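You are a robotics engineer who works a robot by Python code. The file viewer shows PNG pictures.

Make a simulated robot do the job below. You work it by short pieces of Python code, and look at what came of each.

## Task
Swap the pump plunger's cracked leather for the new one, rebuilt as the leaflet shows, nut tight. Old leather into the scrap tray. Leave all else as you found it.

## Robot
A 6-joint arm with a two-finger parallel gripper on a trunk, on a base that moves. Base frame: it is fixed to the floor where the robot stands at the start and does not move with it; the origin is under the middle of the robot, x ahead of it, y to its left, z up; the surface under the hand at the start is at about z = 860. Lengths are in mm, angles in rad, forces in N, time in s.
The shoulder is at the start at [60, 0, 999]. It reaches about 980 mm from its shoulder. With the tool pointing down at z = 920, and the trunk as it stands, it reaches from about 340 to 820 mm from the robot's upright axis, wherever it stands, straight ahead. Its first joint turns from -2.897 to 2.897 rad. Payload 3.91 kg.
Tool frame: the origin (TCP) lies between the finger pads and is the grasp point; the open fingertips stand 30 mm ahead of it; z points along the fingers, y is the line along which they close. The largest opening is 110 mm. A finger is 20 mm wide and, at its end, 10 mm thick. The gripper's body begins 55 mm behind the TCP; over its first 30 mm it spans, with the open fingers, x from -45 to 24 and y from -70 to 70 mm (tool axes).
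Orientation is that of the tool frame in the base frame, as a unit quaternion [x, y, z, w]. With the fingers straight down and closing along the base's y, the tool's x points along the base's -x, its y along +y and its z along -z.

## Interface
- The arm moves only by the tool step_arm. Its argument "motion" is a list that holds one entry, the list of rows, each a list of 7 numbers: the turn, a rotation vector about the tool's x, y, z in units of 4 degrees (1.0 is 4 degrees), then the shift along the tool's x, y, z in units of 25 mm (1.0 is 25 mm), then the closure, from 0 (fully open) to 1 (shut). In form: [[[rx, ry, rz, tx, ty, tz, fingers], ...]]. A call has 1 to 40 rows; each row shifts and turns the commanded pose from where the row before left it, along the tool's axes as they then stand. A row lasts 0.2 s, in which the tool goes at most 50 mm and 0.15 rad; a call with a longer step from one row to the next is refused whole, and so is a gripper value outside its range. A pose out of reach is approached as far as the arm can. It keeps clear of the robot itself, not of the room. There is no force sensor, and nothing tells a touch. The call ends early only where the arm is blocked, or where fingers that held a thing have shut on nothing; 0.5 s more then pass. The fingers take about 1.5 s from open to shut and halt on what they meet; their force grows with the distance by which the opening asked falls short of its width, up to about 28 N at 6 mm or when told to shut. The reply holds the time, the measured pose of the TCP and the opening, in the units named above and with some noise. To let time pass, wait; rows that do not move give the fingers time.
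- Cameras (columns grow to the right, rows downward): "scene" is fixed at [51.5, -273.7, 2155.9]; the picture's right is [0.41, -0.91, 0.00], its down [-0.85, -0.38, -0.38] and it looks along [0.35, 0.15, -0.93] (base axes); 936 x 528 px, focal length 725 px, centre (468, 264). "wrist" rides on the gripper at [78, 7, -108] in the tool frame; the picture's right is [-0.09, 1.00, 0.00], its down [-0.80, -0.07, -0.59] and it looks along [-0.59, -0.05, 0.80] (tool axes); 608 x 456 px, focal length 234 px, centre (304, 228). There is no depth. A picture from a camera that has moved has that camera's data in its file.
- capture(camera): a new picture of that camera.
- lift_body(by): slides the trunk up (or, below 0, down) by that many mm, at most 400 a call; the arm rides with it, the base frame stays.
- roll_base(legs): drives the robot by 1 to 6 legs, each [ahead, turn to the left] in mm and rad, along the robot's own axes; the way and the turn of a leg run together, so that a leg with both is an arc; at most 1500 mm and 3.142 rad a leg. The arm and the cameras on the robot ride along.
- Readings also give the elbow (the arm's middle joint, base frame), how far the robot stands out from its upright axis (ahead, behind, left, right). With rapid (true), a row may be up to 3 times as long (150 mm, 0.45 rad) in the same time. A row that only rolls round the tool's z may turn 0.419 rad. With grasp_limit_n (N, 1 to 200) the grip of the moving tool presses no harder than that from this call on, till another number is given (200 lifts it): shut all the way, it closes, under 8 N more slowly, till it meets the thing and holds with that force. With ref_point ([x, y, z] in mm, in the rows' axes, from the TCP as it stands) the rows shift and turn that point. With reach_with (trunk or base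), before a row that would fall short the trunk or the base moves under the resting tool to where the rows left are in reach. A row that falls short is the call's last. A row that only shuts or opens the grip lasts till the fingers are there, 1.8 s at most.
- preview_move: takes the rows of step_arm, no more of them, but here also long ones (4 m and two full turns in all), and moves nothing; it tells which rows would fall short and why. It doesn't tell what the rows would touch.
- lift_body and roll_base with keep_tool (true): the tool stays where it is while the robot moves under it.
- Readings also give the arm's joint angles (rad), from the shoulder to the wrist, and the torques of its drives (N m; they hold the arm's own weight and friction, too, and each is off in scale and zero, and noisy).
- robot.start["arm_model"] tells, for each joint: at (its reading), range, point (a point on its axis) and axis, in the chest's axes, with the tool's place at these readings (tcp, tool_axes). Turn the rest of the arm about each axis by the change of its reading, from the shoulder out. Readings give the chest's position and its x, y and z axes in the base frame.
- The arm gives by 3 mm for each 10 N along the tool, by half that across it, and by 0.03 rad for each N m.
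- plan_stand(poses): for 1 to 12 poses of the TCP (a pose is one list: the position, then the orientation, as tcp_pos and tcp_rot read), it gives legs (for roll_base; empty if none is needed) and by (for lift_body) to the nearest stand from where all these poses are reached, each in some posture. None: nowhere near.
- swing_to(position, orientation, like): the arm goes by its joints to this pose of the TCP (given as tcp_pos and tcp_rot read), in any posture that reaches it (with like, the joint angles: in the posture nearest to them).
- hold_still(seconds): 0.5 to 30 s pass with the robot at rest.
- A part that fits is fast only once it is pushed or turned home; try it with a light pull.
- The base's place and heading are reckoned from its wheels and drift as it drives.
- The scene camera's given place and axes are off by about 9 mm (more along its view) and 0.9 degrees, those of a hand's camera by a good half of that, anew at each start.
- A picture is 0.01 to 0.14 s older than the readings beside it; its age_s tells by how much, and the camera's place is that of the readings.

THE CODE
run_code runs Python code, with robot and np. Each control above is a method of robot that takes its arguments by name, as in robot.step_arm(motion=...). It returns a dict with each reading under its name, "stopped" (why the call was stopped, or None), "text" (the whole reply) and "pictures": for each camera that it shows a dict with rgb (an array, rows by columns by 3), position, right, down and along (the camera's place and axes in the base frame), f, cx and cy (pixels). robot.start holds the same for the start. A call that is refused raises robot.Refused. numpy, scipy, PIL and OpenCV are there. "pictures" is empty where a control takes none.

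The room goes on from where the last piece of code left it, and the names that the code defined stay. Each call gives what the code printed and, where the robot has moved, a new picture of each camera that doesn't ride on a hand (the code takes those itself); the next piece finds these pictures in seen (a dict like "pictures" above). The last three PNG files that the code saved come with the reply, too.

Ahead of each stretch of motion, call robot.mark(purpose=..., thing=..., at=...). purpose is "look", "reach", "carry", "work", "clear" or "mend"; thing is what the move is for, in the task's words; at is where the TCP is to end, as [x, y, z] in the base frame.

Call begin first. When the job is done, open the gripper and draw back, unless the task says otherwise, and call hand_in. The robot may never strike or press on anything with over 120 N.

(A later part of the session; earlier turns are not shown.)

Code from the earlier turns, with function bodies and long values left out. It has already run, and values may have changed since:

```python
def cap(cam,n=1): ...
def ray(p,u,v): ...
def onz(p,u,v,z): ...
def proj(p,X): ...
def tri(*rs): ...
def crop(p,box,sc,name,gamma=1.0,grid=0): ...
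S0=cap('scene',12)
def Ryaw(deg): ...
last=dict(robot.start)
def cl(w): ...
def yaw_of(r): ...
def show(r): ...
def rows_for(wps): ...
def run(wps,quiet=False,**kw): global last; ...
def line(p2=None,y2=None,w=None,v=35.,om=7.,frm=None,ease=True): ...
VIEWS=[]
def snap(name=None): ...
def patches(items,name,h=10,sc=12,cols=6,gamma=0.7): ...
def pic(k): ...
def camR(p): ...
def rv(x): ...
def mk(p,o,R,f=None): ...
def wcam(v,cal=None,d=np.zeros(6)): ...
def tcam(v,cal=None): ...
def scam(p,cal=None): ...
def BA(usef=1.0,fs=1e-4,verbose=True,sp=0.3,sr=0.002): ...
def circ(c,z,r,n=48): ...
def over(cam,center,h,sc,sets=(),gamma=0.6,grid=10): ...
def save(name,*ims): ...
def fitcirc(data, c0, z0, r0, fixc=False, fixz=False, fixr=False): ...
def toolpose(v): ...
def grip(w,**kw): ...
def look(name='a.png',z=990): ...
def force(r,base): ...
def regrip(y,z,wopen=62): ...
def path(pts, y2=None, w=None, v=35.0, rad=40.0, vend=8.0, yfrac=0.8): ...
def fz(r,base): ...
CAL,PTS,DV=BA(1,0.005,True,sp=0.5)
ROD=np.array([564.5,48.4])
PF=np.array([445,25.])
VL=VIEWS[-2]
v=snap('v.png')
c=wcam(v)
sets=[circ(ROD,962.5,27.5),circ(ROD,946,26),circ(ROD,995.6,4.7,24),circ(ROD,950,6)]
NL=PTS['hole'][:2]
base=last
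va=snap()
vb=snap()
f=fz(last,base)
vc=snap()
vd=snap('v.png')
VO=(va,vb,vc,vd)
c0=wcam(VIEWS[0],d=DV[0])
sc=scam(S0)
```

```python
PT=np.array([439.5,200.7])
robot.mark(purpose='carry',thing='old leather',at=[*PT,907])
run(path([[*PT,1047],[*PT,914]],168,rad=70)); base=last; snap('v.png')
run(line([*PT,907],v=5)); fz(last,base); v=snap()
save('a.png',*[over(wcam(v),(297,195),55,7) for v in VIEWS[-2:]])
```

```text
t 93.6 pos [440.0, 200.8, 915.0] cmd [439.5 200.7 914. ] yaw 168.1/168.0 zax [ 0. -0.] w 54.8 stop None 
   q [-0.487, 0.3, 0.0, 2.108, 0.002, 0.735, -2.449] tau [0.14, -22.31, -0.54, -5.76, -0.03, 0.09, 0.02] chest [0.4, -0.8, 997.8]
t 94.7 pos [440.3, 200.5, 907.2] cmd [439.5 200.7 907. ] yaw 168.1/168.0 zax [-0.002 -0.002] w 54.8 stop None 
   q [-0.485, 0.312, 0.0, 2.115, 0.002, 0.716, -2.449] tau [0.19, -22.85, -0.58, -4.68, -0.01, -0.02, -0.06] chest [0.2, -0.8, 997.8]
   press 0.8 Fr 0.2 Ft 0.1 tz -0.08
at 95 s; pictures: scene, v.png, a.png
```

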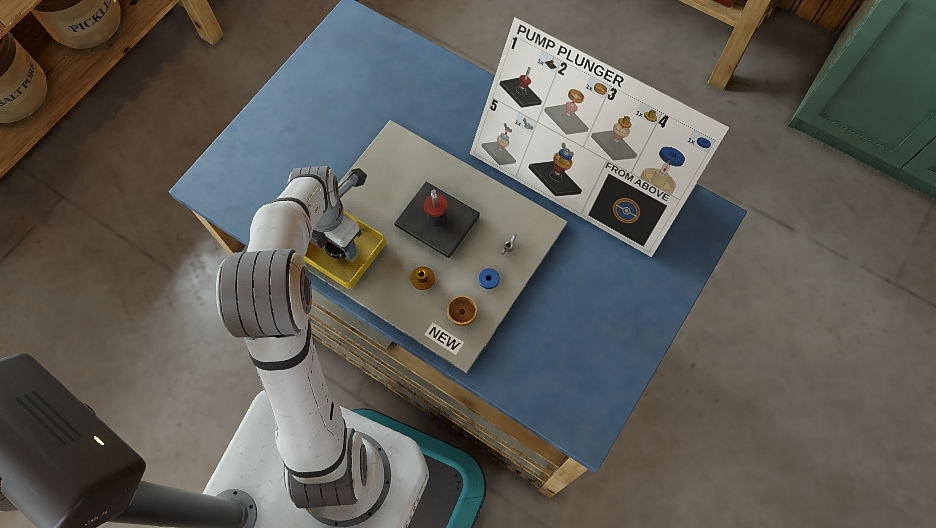

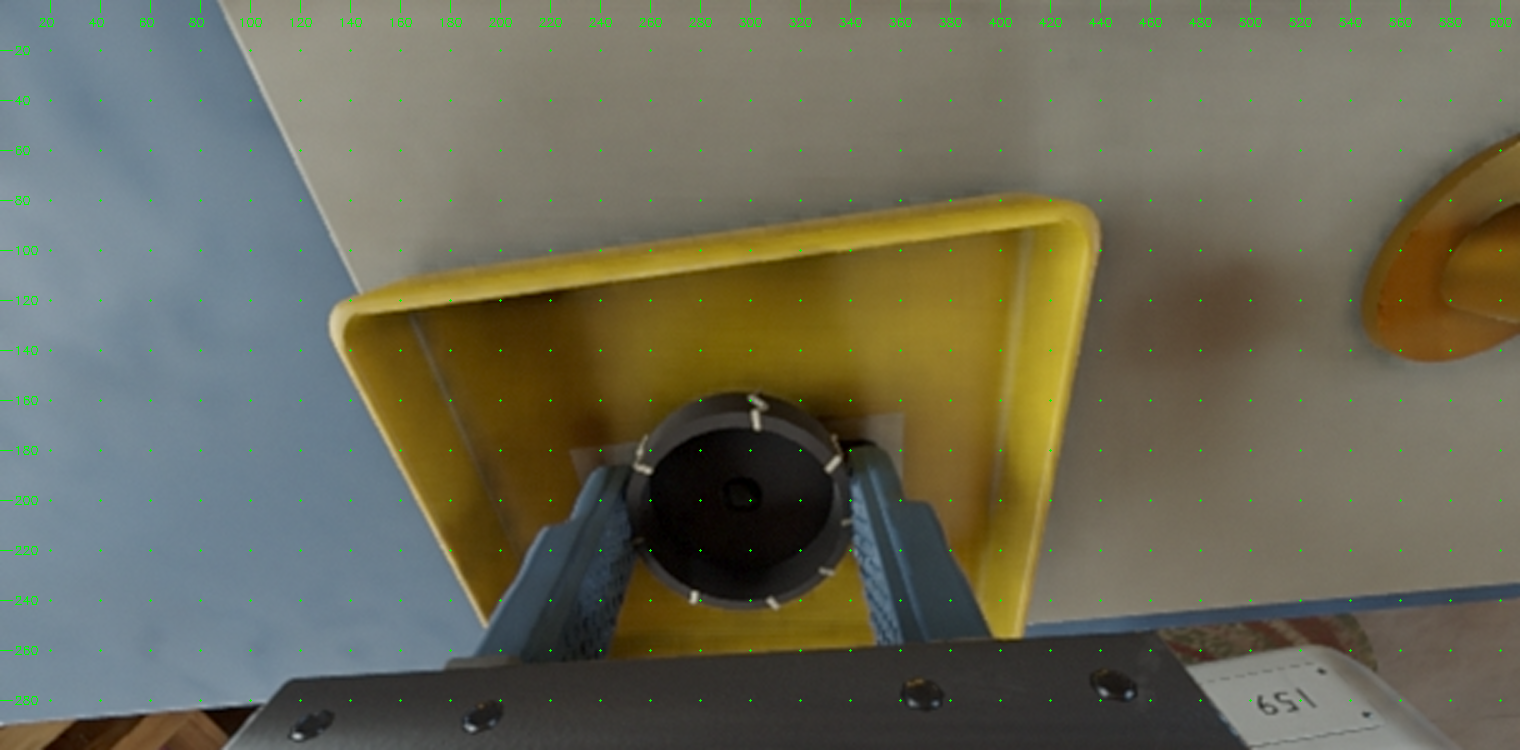

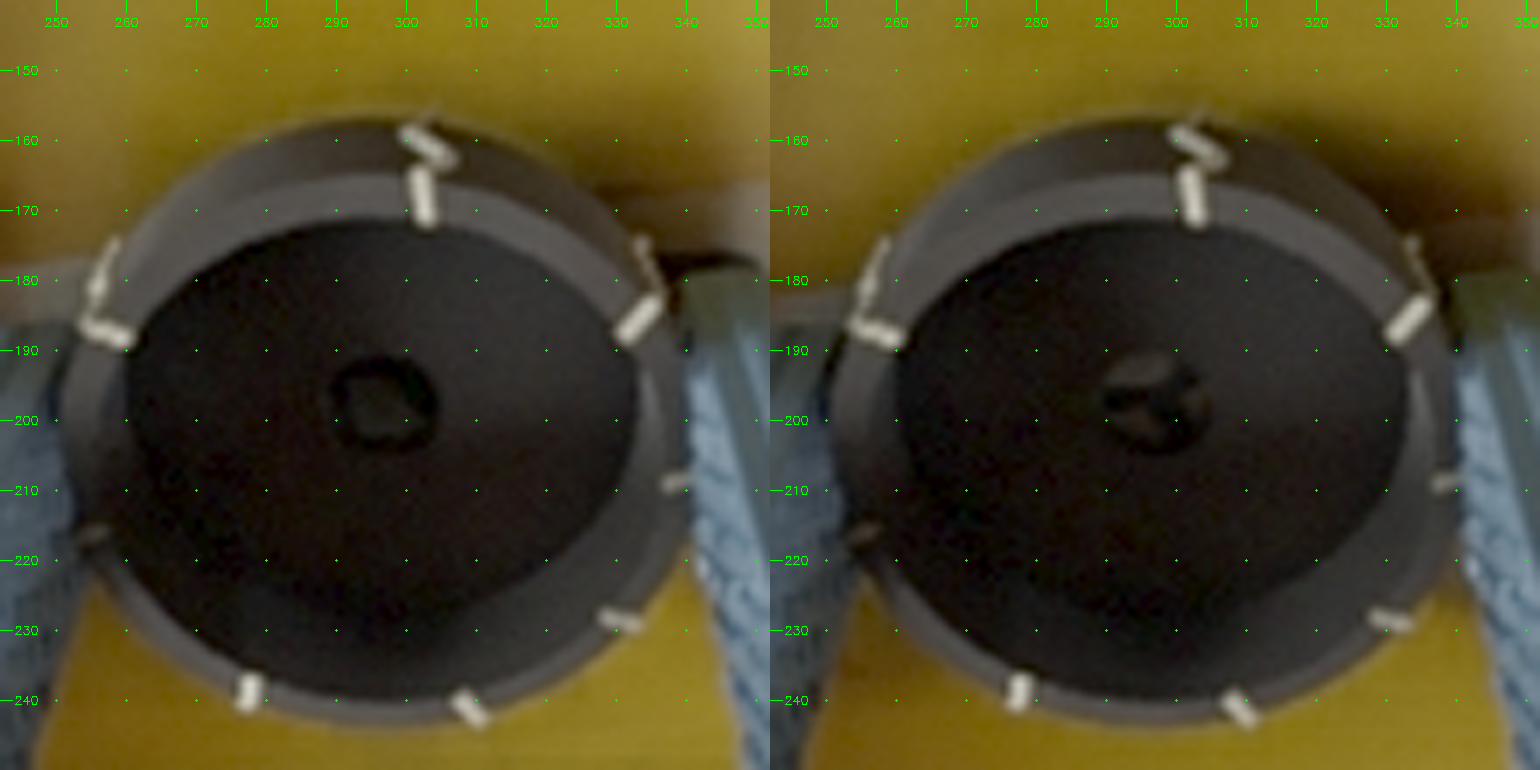

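```python
run(line([*PT,905.5],v=5)); fz(last,base)
robot.mark(purpose='clear',thing='old leather',at=[*PT,905.5])
grip(74); vo=snap()
NL=np.array([411.8,-71.8])
robot.mark(purpose='reach',thing='new leather',at=[*NL,903.5])
run(path([[*PT,975],[*NL,975],[*NL,926]],150,rad=[35,40])); v=snap('v.png'); c=wcam(v)
save('a.png',over(wcam(vo),(297,195),55,7),over(c,(297,185),50,9,[circ(NL,888,27.5),circ(NL,870.5,26),circ(NL,874.5,5.8)]))
```

```text
t 94.9 pos [440.3, 200.5, 907.1] cmd [439.5 200.7 905.5] yaw 168.1/168.0 zax [ 0. -0.] w 54.8 stop None 
   q [-0.485, 0.312, 0.0, 2.115, 0.002, 0.716, -2.449] tau [-0.23, -19.55, -0.8, -4.73, -0.08, 0.1, 0.02] chest [0.2, -0.9, 997.9]
   press 5.6 Fr -0.3 Ft -0.9 tz 0.00
t 95.8 pos [438.7, 199.4, 906.0] cmd [439.5 200.7 905.5] yaw 168.1/168.0 zax [-0.002 -0.002] w 73.6 stop None 
   q [-0.487, 0.314, 0.0, 2.119, 0.0, 0.71, -2.447] tau [0.11, -22.22, -0.43, -5.0, -0.03, 0.08, -0.03] chest [0.3, -0.9, 997.8]
t 98.8 pos [412.5, -72.5, 925.7] cmd [411.8 -71.8 926. ] yaw 150.1/150.0 zax [-0.004 -0.001] w 73.5 stop None 
   q [0.202, 0.134, 0.0, 2.306, -0.002, 0.705, -2.819] tau [-0.68, -18.07, -0.68, -5.42, -0.07, 0.0, 0.03] chest [0.4, -0.9, 997.8]
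at 99 s; pictures: scene, v.png, a.png
```

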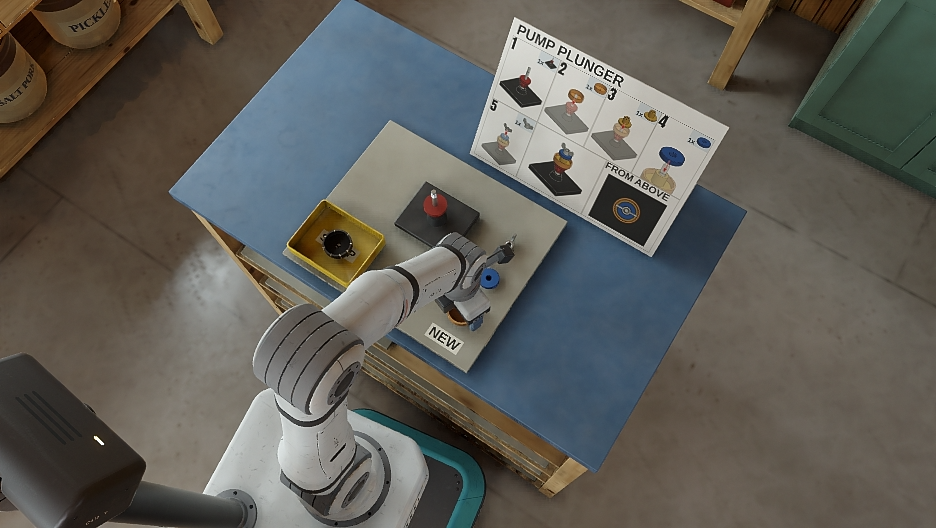

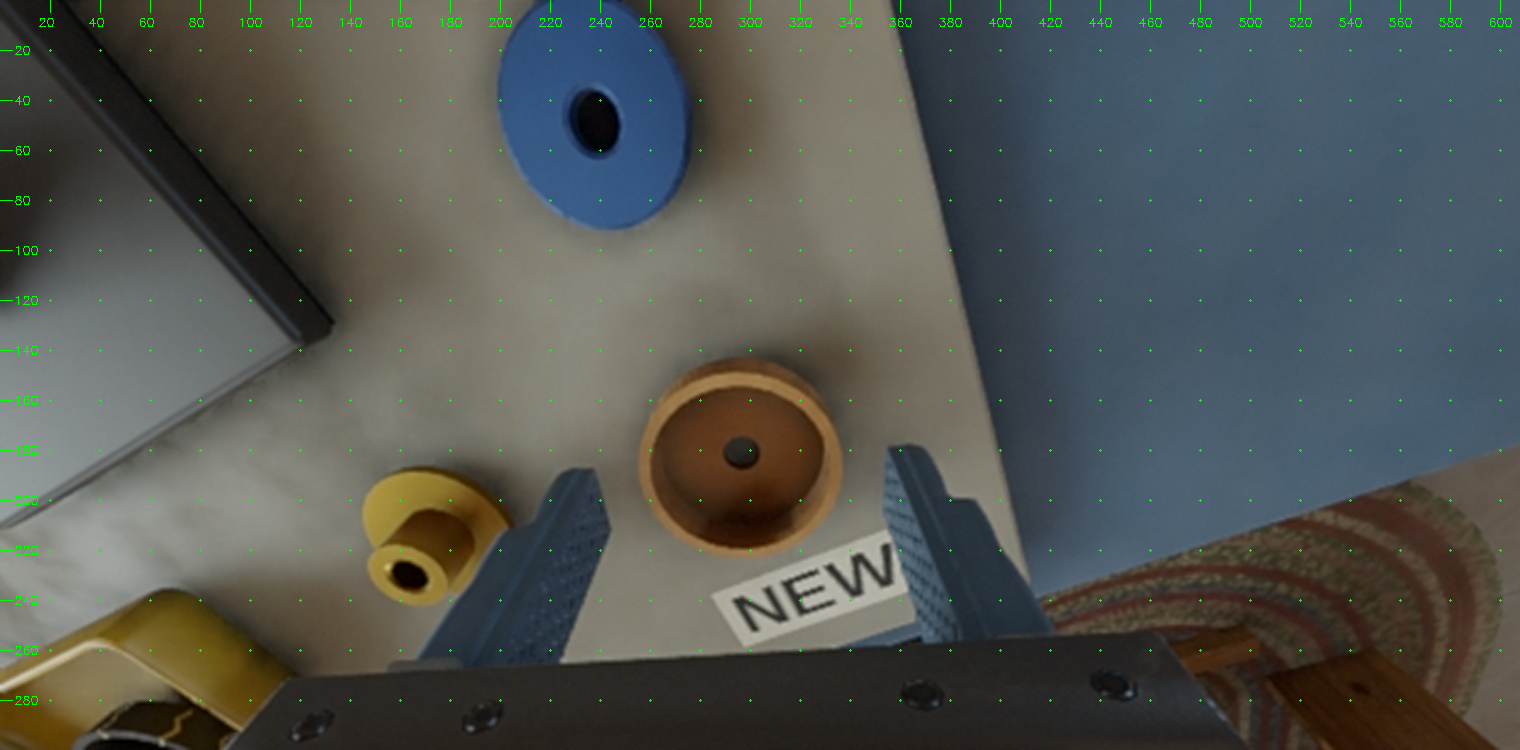

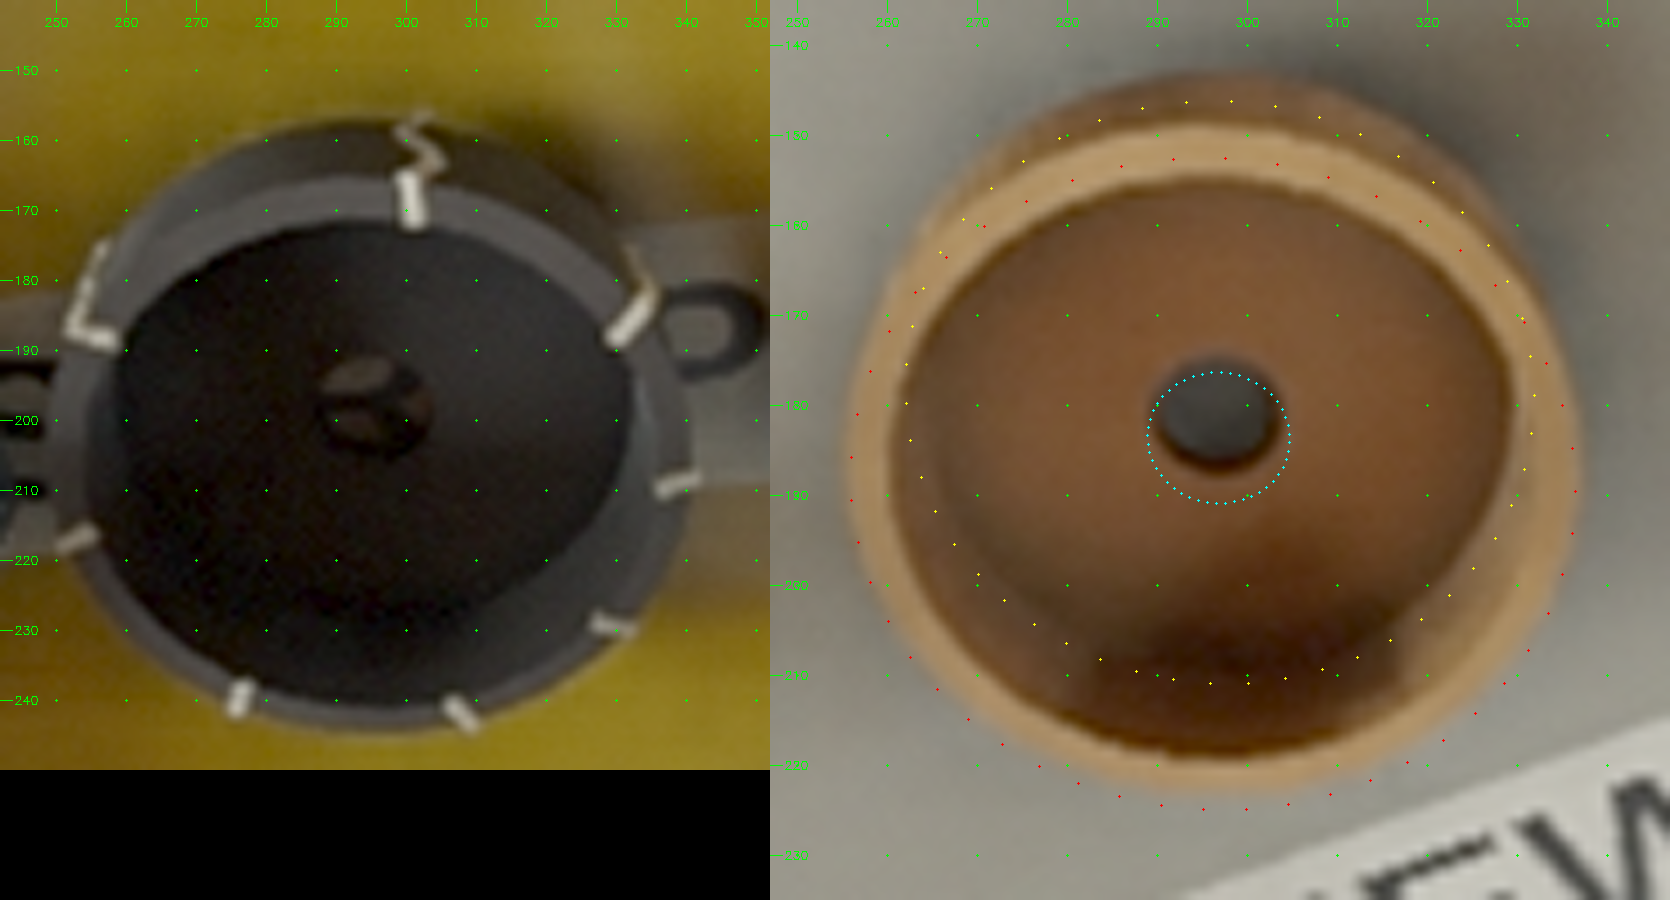

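```python
from scipy.ndimage import map_coordinates, gaussian_filter
def edges(cam,c,z,r,span=3.,arc=None,sign=0,n=72,chan=None,mask=None):
    P=proj(cam,circ(c,z,r,n)); cen=P.mean(0); out=[]
    im=np.sqrt(np.clip(cam['rgb'],0,255))
    for i in range(n):
        t=P[(i+1)%n]-P[i-1]; nn=np.array([t[1],-t[0]]); nn/=np.linalg.norm(nn)
        if nn@(P[i]-cen)<0: nn=-nn
        if mask and not mask(*P[i]): continue
        s=np.arange(-span-1,span+1.01,0.1); Q=P[i]+s[:,None]*nn
        pr=np.stack([map_coordinates(im[...,k],[Q[:,1]-.5,Q[:,0]-.5],order=1) for k in range(3)],1)
        g=gaussian_filter(pr,(5,0),order=(1,0),mode='nearest')
        m=np.linalg.norm(g,axis=1) if sign==0 else sign*(g@(np.ones(3) if chan is None else np.array(chan)))
        j=10+np.argmax(m[10:-10])
        if 10<j<len(s)-11: out.append(Q[j])
    return np.array(out)
def autocirc(cams,c,z,r,span=4,it=2,ek={},**kw):
    x=np.r_[c,z,r]
    for i in range(it):
        data=[(cam,edges(cam,x[:2],x[2],x[3],span if i==0 else 1.5,**ek)) for cam in cams]
        x=fitcirc(data,x[:2],x[2],x[3],**kw)
    return x
x=autocirc([c],[413,-72.5],887,24,ek={'sign':1},fixz=True)
x=autocirc([c,wcam(VL)],x[:2],887,24,ek={'sign':1})
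print('old in tool'); xo=autocirc([tcam(VO[3])],[0,0],16,24,ek={'sign':1,'mask':lambda u,v:v<190 or (u<300 and v>200)},fixr=True)
xo=autocirc([tcam(VO[3])],[0,0],30,5.7,ek={'sign':-1},fixz=True)
print('new in tool'); xn=autocirc([tcam(v)],[0.5,0],38,24,ek={'sign':1},fixr=True)
```

```text
circle [413.14 -72.29 887.    24.37] rms 0.71
circle [413.   -72.44 887.    24.47] rms 0.31
circle [412.1  -71.93 887.05  24.52] rms 1.11
circle [411.88 -71.91 887.    24.51] rms 0.88
old in tool
circle [-0.13  0.22 13.84 24.  ] rms 0.23
circle [-0.16  0.24 13.89 24.  ] rms 0.3
circle [-0.39  0.05 30.    5.33] rms 0.47
circle [-0.37  0.05 30.    5.32] rms 0.47
new in tool
circle [ 1.06 -0.77 36.81 24.  ] rms 0.57
circle [ 1.26 -0.56 36.41 24.  ] rms 0.23
at 99 s; pictures: none, as the robot has not moved
```

```python
NL=np.array([412.8,-72.3])
run(line([*NL,903.7],v=12)); va=snap()
grip(0); vb=snap()
robot.mark(purpose='carry',thing='new leather',at=[*ROD,979])
run(path([[*NL,1055],[*ROD,1055],[*ROD,1035]],150,rad=[70,15],vend=5)); base=last; vc=snap('v.png')
save('a.png',*[over(wcam(v),(297,190),58,5) for v in (va,vb,vc)])
for v in (vb,vc):
    autocirc([tcam(v)],[0,0],16,24.4,ek={'sign':1},fixr=True)
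print('old');autocirc([tcam(VO[3])],[0,0],16,24.4,ek={'sign':1,'mask':lambda u,v:v<190 or (u<300 and v>200)},fixr=True)
```

```text
t 99.8 pos [413.2, -73.5, 902.2] cmd [412.8 -72.3 903.7] yaw 150.1/150.0 zax [-0.004 -0.001] w 73.5 stop None 
   q [0.202, 0.185, 0.0, 2.323, -0.002, 0.635, -2.819] tau [-0.68, -18.71, -0.35, -4.98, -0.01, 0.17, 0.02] chest [0.3, -0.9, 997.8]
t 101.2 pos [413.3, -73.2, 902.4] cmd [412.8 -72.3 903.7] yaw 150.1/150.0 zax [-0.004 -0.001] w 54.7 stop None 
   q [0.202, 0.185, 0.0, 2.321, -0.002, 0.635, -2.819] tau [-0.01, -17.71, -0.57, -4.91, -0.08, 0.04, 0.03] chest [0.3, -0.9, 997.8]
t 104.2 pos [564.6, 46.5, 1035.6] cmd [ 564.5   48.4 1035. ] yaw 150.1/150.0 zax [-0.004 -0.001] w 54.7 stop None 
   q [-0.093, 0.309, 0.0, 1.714, 0.0, 1.121, -2.525] tau [0.33, -25.19, -0.36, -7.4, -0.02, 0.13, 0.01] chest [0.3, -0.9, 997.8]
circle [-1.83 -0.27 17.04 24.4 ] rms 0.74
circle [-1.55 -0.18 16.47 24.4 ] rms 0.44
circle [-2.33 -0.69 18.21 24.4 ] rms 0.86
circle [-2.02 -0.4  17.33 24.4 ] rms 0.63
old
circle [-1.35  0.03 15.85 24.4 ] rms 0.23
circle [-1.38  0.05 15.89 24.4 ] rms 0.3
at 104 s; pictures: scene, v.png, a.png
```

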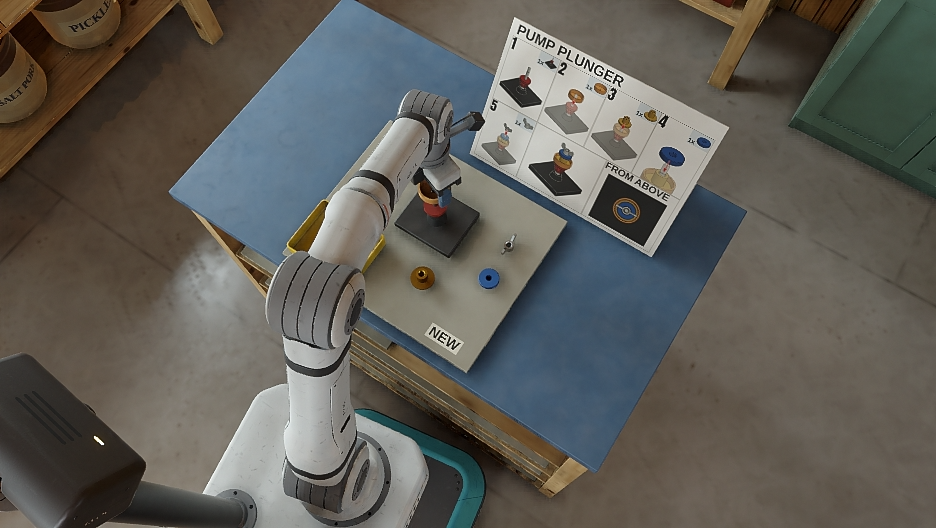

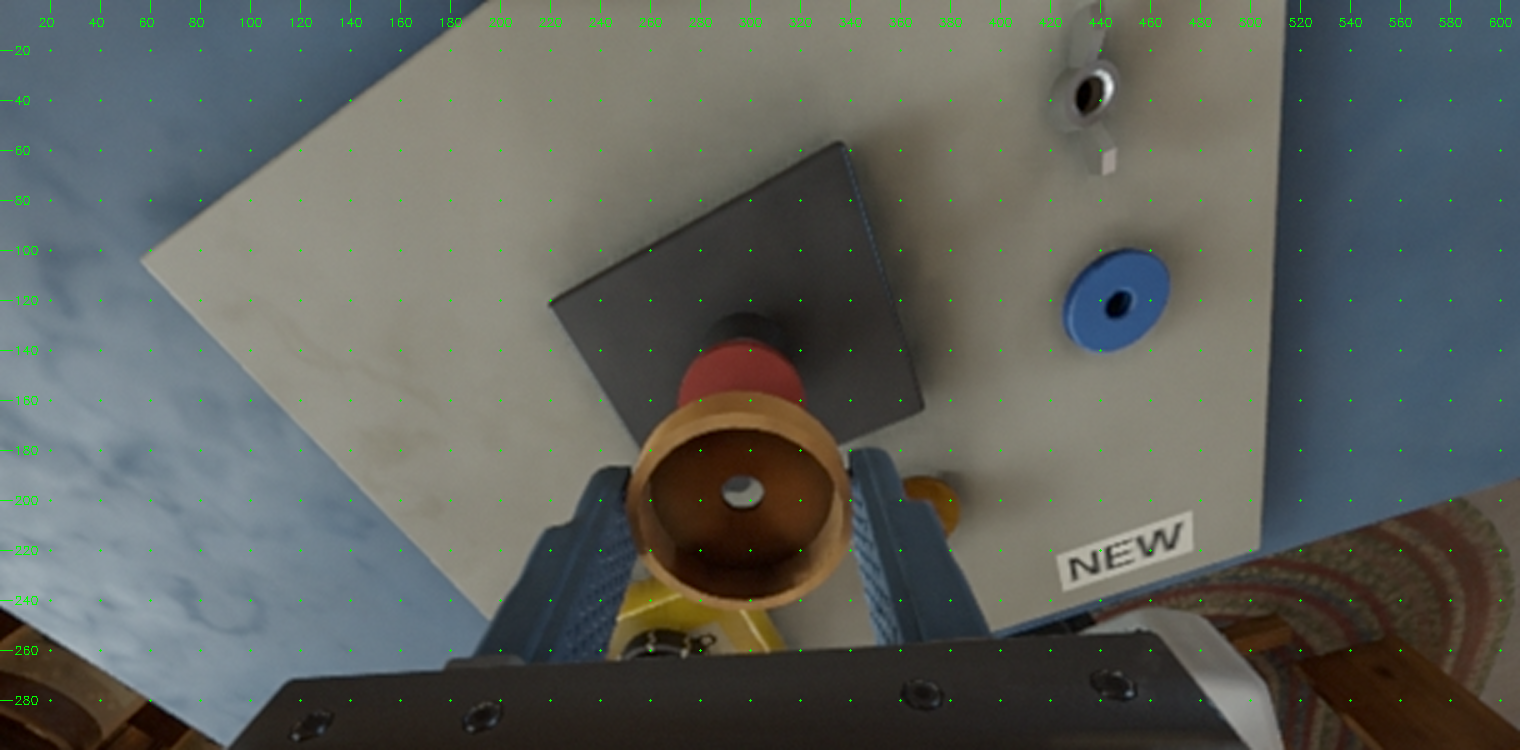

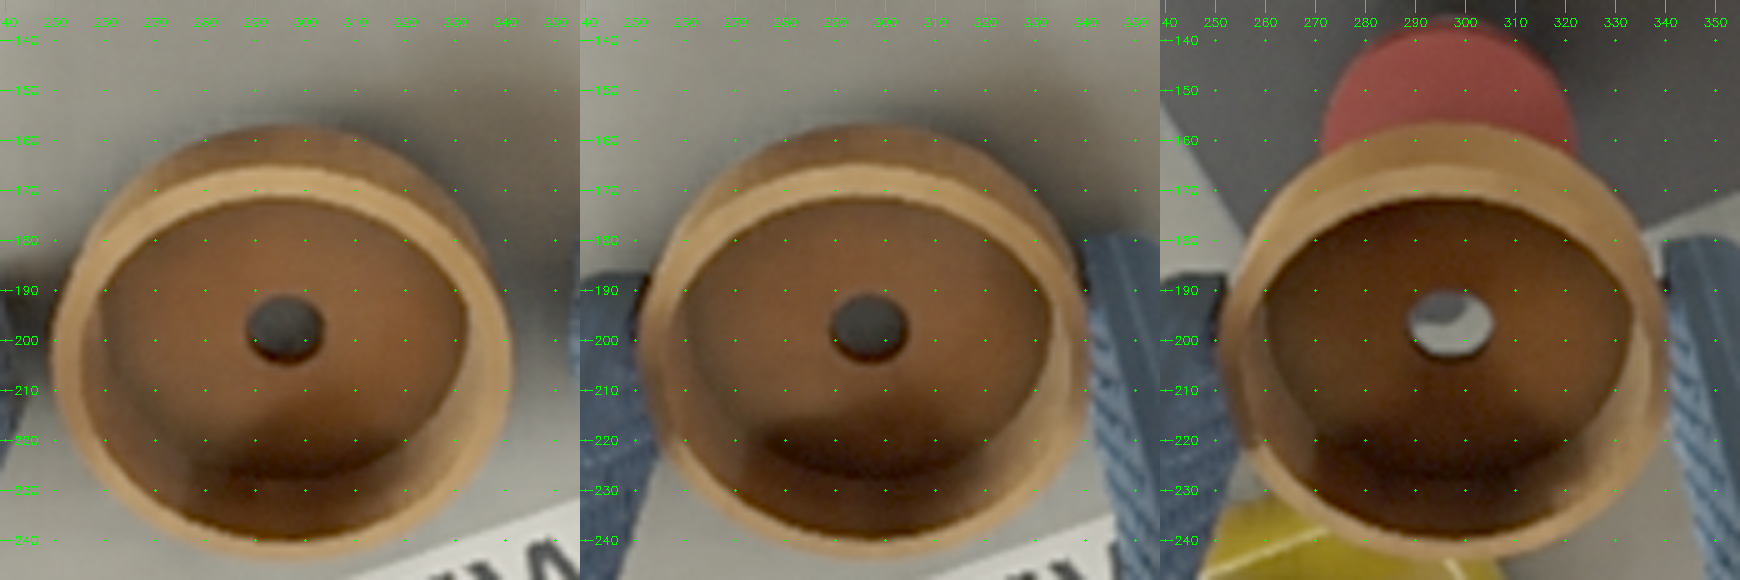

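```python
def rodview(v,h=22,sc=18,cen=(297,193)):
    c=wcam(v); t=tcam(v); zt=v['tcp'][2]-995.6
    print('centred rod px',proj(t,[0,0,zt]).round(1),'predicted',proj(c,[*ROD,995.6]).round(1),'zt',round(zt,1))
    return over(t,cen,h,sc,[circ([0,0],zt,4.7,24)],0.7,5)
a=rodview(vc)
run(line([564.4,49.8,1032],v=5)); fz(last,base); vd=snap()
save('a.png',a,rodview(vd))
```

```text
centred rod px [297.3 189.2] predicted [295.3 191.1] zt 40.0
t 104.9 pos [564.4, 49.4, 1032.1] cmd [ 564.4   49.8 1032. ] yaw 150.1/150.0 zax [-0.004 -0.001] w 54.7 stop None 
   q [-0.098, 0.312, 0.0, 1.716, 0.0, 1.115, -2.522] tau [0.45, -24.48, -0.59, -7.15, 0.03, -0.04, -0.07] chest [0.2, -0.9, 997.8]
   press 1.4 Fr -0.7 Ft 0.2 tz -0.08
centred rod px [297.2 191.5] predicted [297.8 191.8] zt 36.5
at 105 s; pictures: scene, a.png
```

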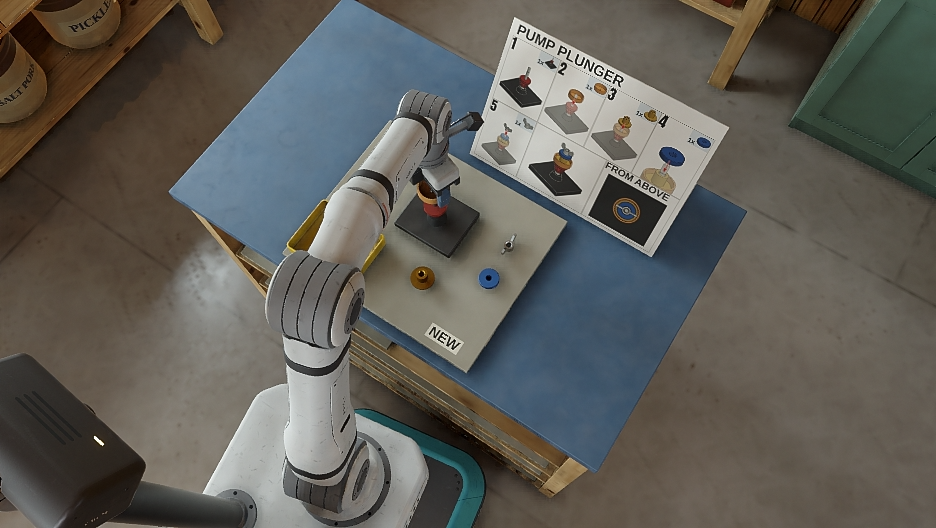

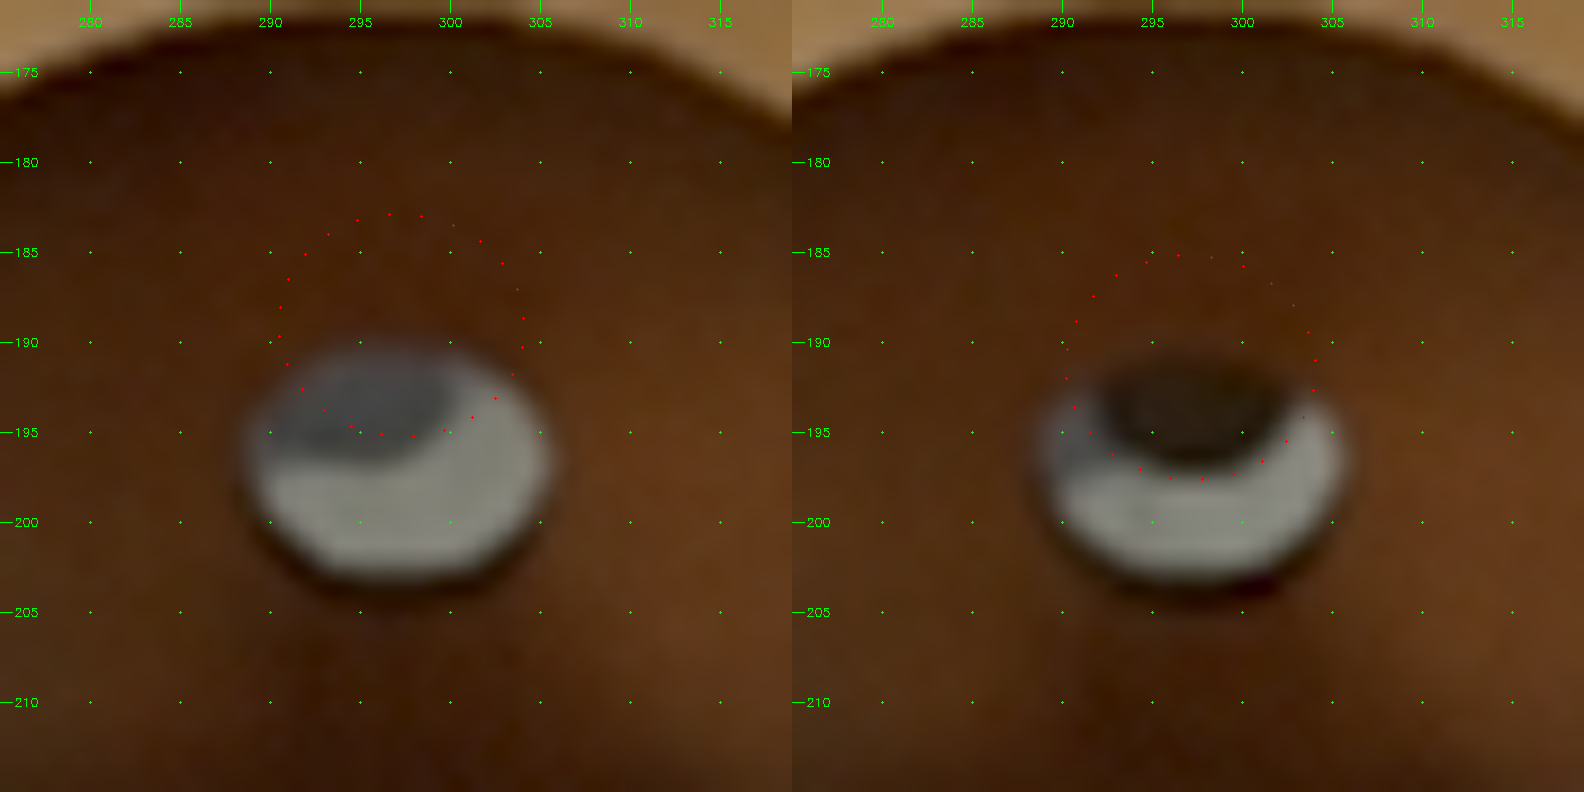

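```python
run(line([564.4,49.4,1025],v=4)); f=fz(last,base); ve=snap()
if f<5:
    run(line([564.4,48.7,984],v=10)); f=fz(last,base); b2=last
    if f<8:
        run(line([564.4,48.7,978],v=4)); fz(last,b2)
vf_=snap()
save('a.png',over(wcam(ve),(297,195),52,7),over(wcam(vf_),(297,195),52,7))
```

```text
t 105.8 pos [565.7, 48.8, 1024.9] cmd [ 564.4   49.4 1025. ] yaw 150.1/150.0 zax [-0.004 -0.001] w 54.7 stop None 
   q [-0.096, 0.319, 0.0, 1.728, 0.0, 1.098, -2.522] tau [-0.26, -24.57, -0.67, -7.58, -0.04, 0.2, -0.03] chest [0.5, -0.8, 997.8]
   press 0.4 Fr 0.0 Ft -1.2 tz -0.04
t 107.4 pos [566.3, 48.1, 984.6] cmd [564.4  48.7 984. ] yaw 150.1/150.0 zax [-0.004 -0.001] w 54.7 stop None 
   q [-0.096, 0.361, 0.0, 1.785, 0.0, 0.997, -2.522] tau [-0.33, -25.47, -0.59, -6.59, -0.13, 0.27, 0.05] chest [0.3, -0.8, 997.8]
   press 0.2 Fr 0.9 Ft -1.3 tz 0.04
t 108.2 pos [565.1, 47.5, 977.9] cmd [564.4  48.7 978. ] yaw 150.1/150.0 zax [-0.004 -0.001] w 54.7 stop None 
   q [-0.096, 0.368, 0.0, 1.792, 0.0, 0.984, -2.522] tau [-0.16, -25.55, -0.74, -6.33, -0.02, 0.08, 0.01] chest [0.2, -0.9, 997.8]
   press 0.6 Fr -0.6 Ft 0.3 tz -0.04
at 108 s; pictures: scene, a.png
```

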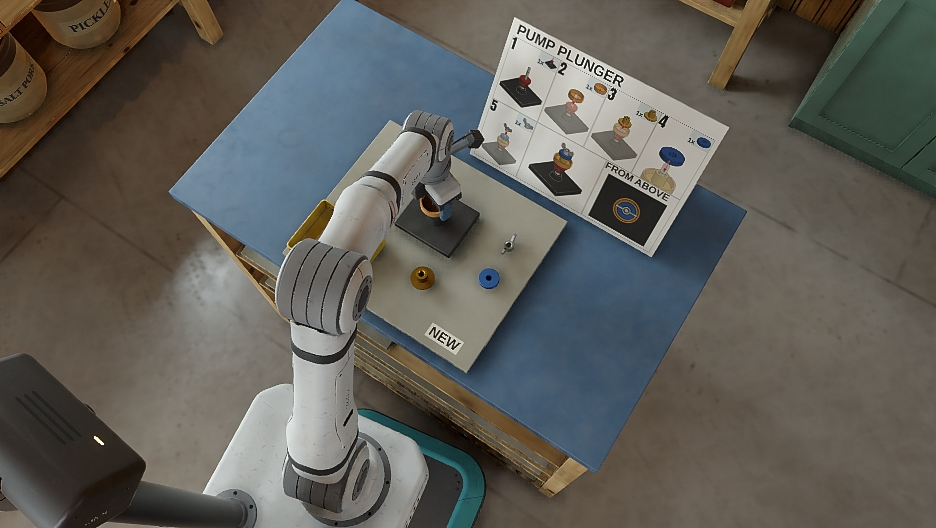

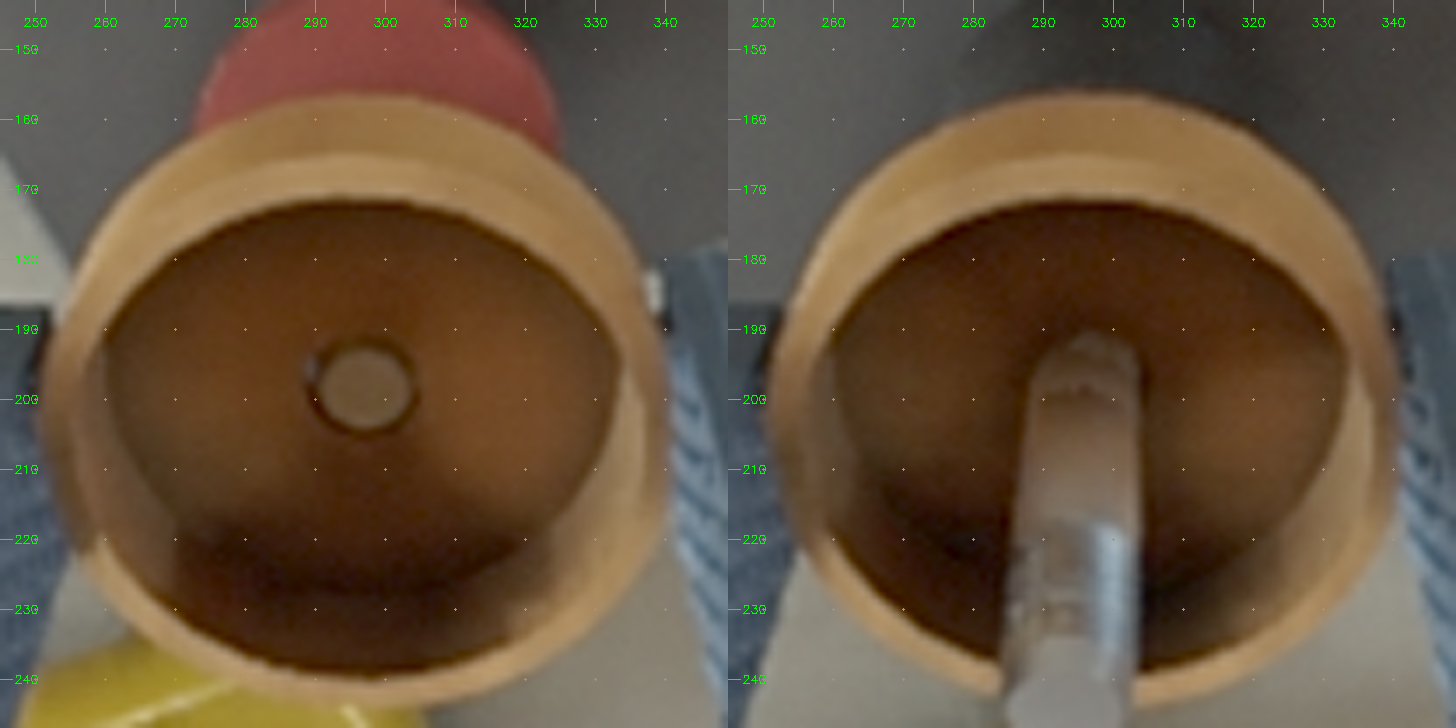

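```python
robot.mark(purpose='work',thing='new leather',at=[*ROD,976])
run(line([564.4,48.7,975],v=4)); fz(last,b2); vg=snap()
save('a.png',over(wcam(VO[1]),(297,200),58,6),over(wcam(vg),(297,200),58,6))
```

```text
t 108.5 pos [565.1, 47.5, 977.8] cmd [564.4  48.7 975. ] yaw 150.1/150.0 zax [-0.002 -0.001] w 54.7 stop None 
   q [-0.094, 0.368, 0.0, 1.792, 0.0, 0.983, -2.524] tau [0.07, -19.72, -0.51, -4.9, -0.03, 0.12, -0.04] chest [-0.2, -0.9, 998.0]
   press 9.5 Fr -1.3 Ft 0.8 tz -0.09
at 109 s; pictures: scene, a.png
```

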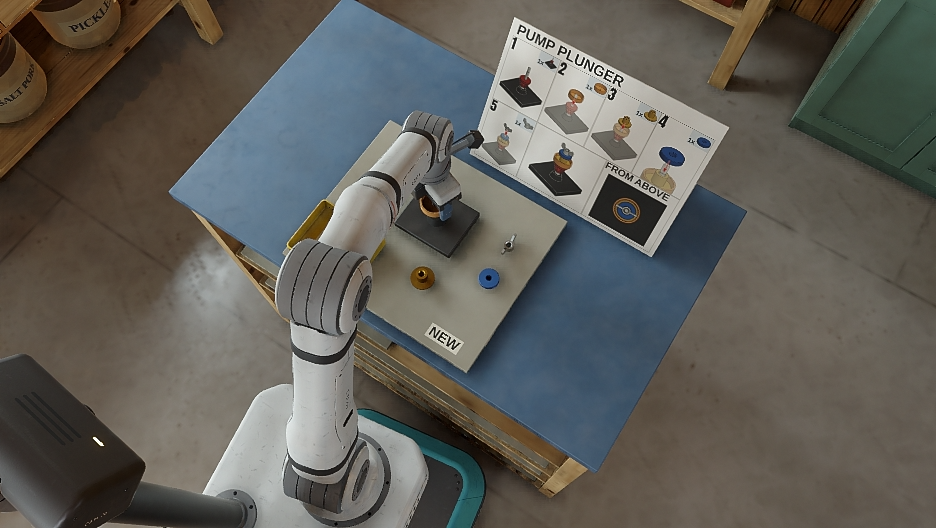

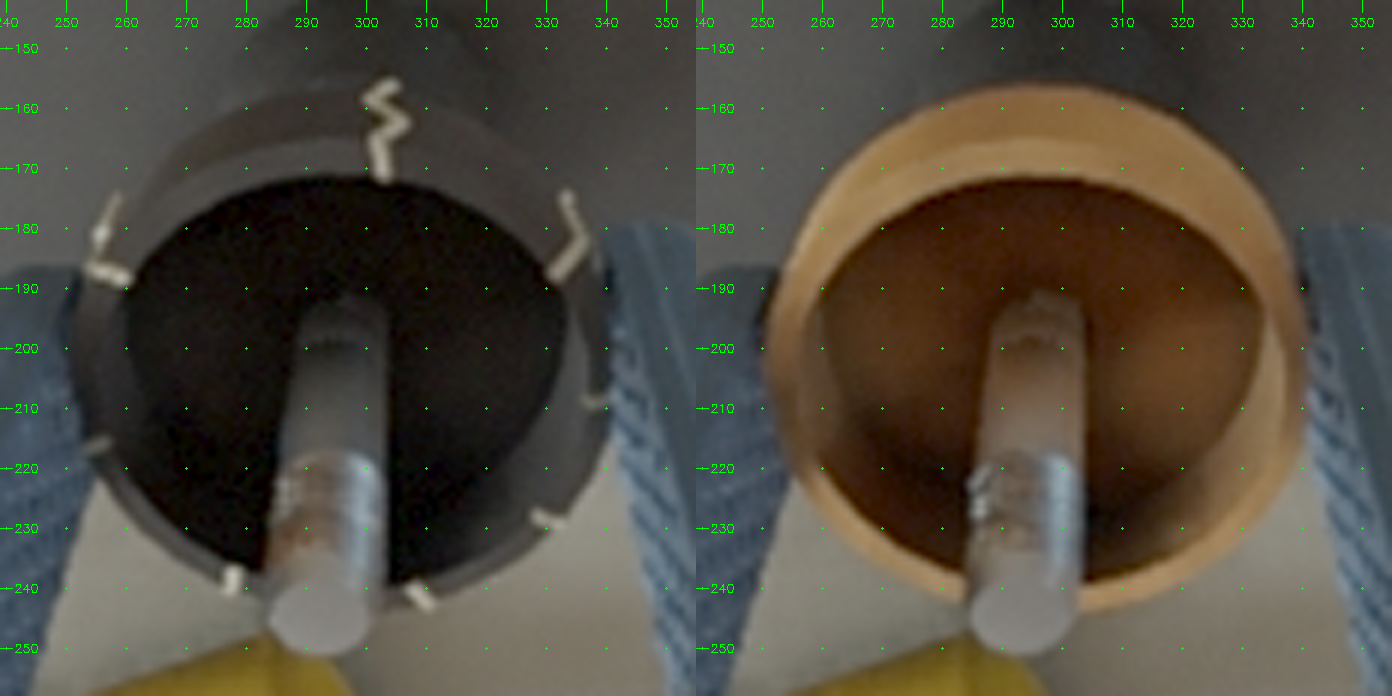

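```python
robot.mark(purpose='clear',thing='new leather',at=[*ROD,1040])
grip(72); vh=snap()
PF2=np.array([444.2,24.0])
robot.mark(purpose='reach',thing='brass follower',at=[*PF2,916])
wp=path([[*ROD,1050],[*PF2,1050],[*PF2,935]],150,rad=[25,50])
wp=[(p,y,72 if p[0]>520 else 40) for p,y,w in wp]
run(wp); v=snap('v.png'); c=wcam(v)
x=autocirc([c],PF2,875,22.5,fixz=True,ek={'mask':lambda u,v:v>160 and v<183})
save('a.png',over(wcam(vh),(297,200),58,6),over(c,(297,180),45,10,[circ(PF2,897,10.3),circ(PF2,875.5,22.5),circ(PF2,897,5.8)]))
```

```text
t 109.3 pos [565.2, 48.4, 974.5] cmd [564.4  48.7 975. ] yaw 150.1/150.0 zax [-0.004 -0.001] w 71.9 stop None 
   q [-0.096, 0.372, 0.0, 1.798, 0.0, 0.976, -2.524] tau [-0.25, -26.35, -0.69, -6.7, -0.07, 0.04, 0.0] chest [0.4, -0.9, 997.8]
t 111.9 pos [442.6, 23.2, 933.9] cmd [444.2  24.  935. ] yaw 150.1/150.0 zax [-0.002  0.001] w 39.8 stop None 
   q [-0.059, 0.171, 0.0, 2.224, 0.0, 0.745, -2.559] tau [0.35, -19.12, -0.57, -5.4, -0.02, 0.07, 0.01] chest [0.3, -0.8, 997.8]
circle [443.78  24.1  875.    22.6 ] rms 0.29
circle [444.15  23.8  875.    22.51] rms 0.38
at 112 s; pictures: scene, v.png, a.png
```

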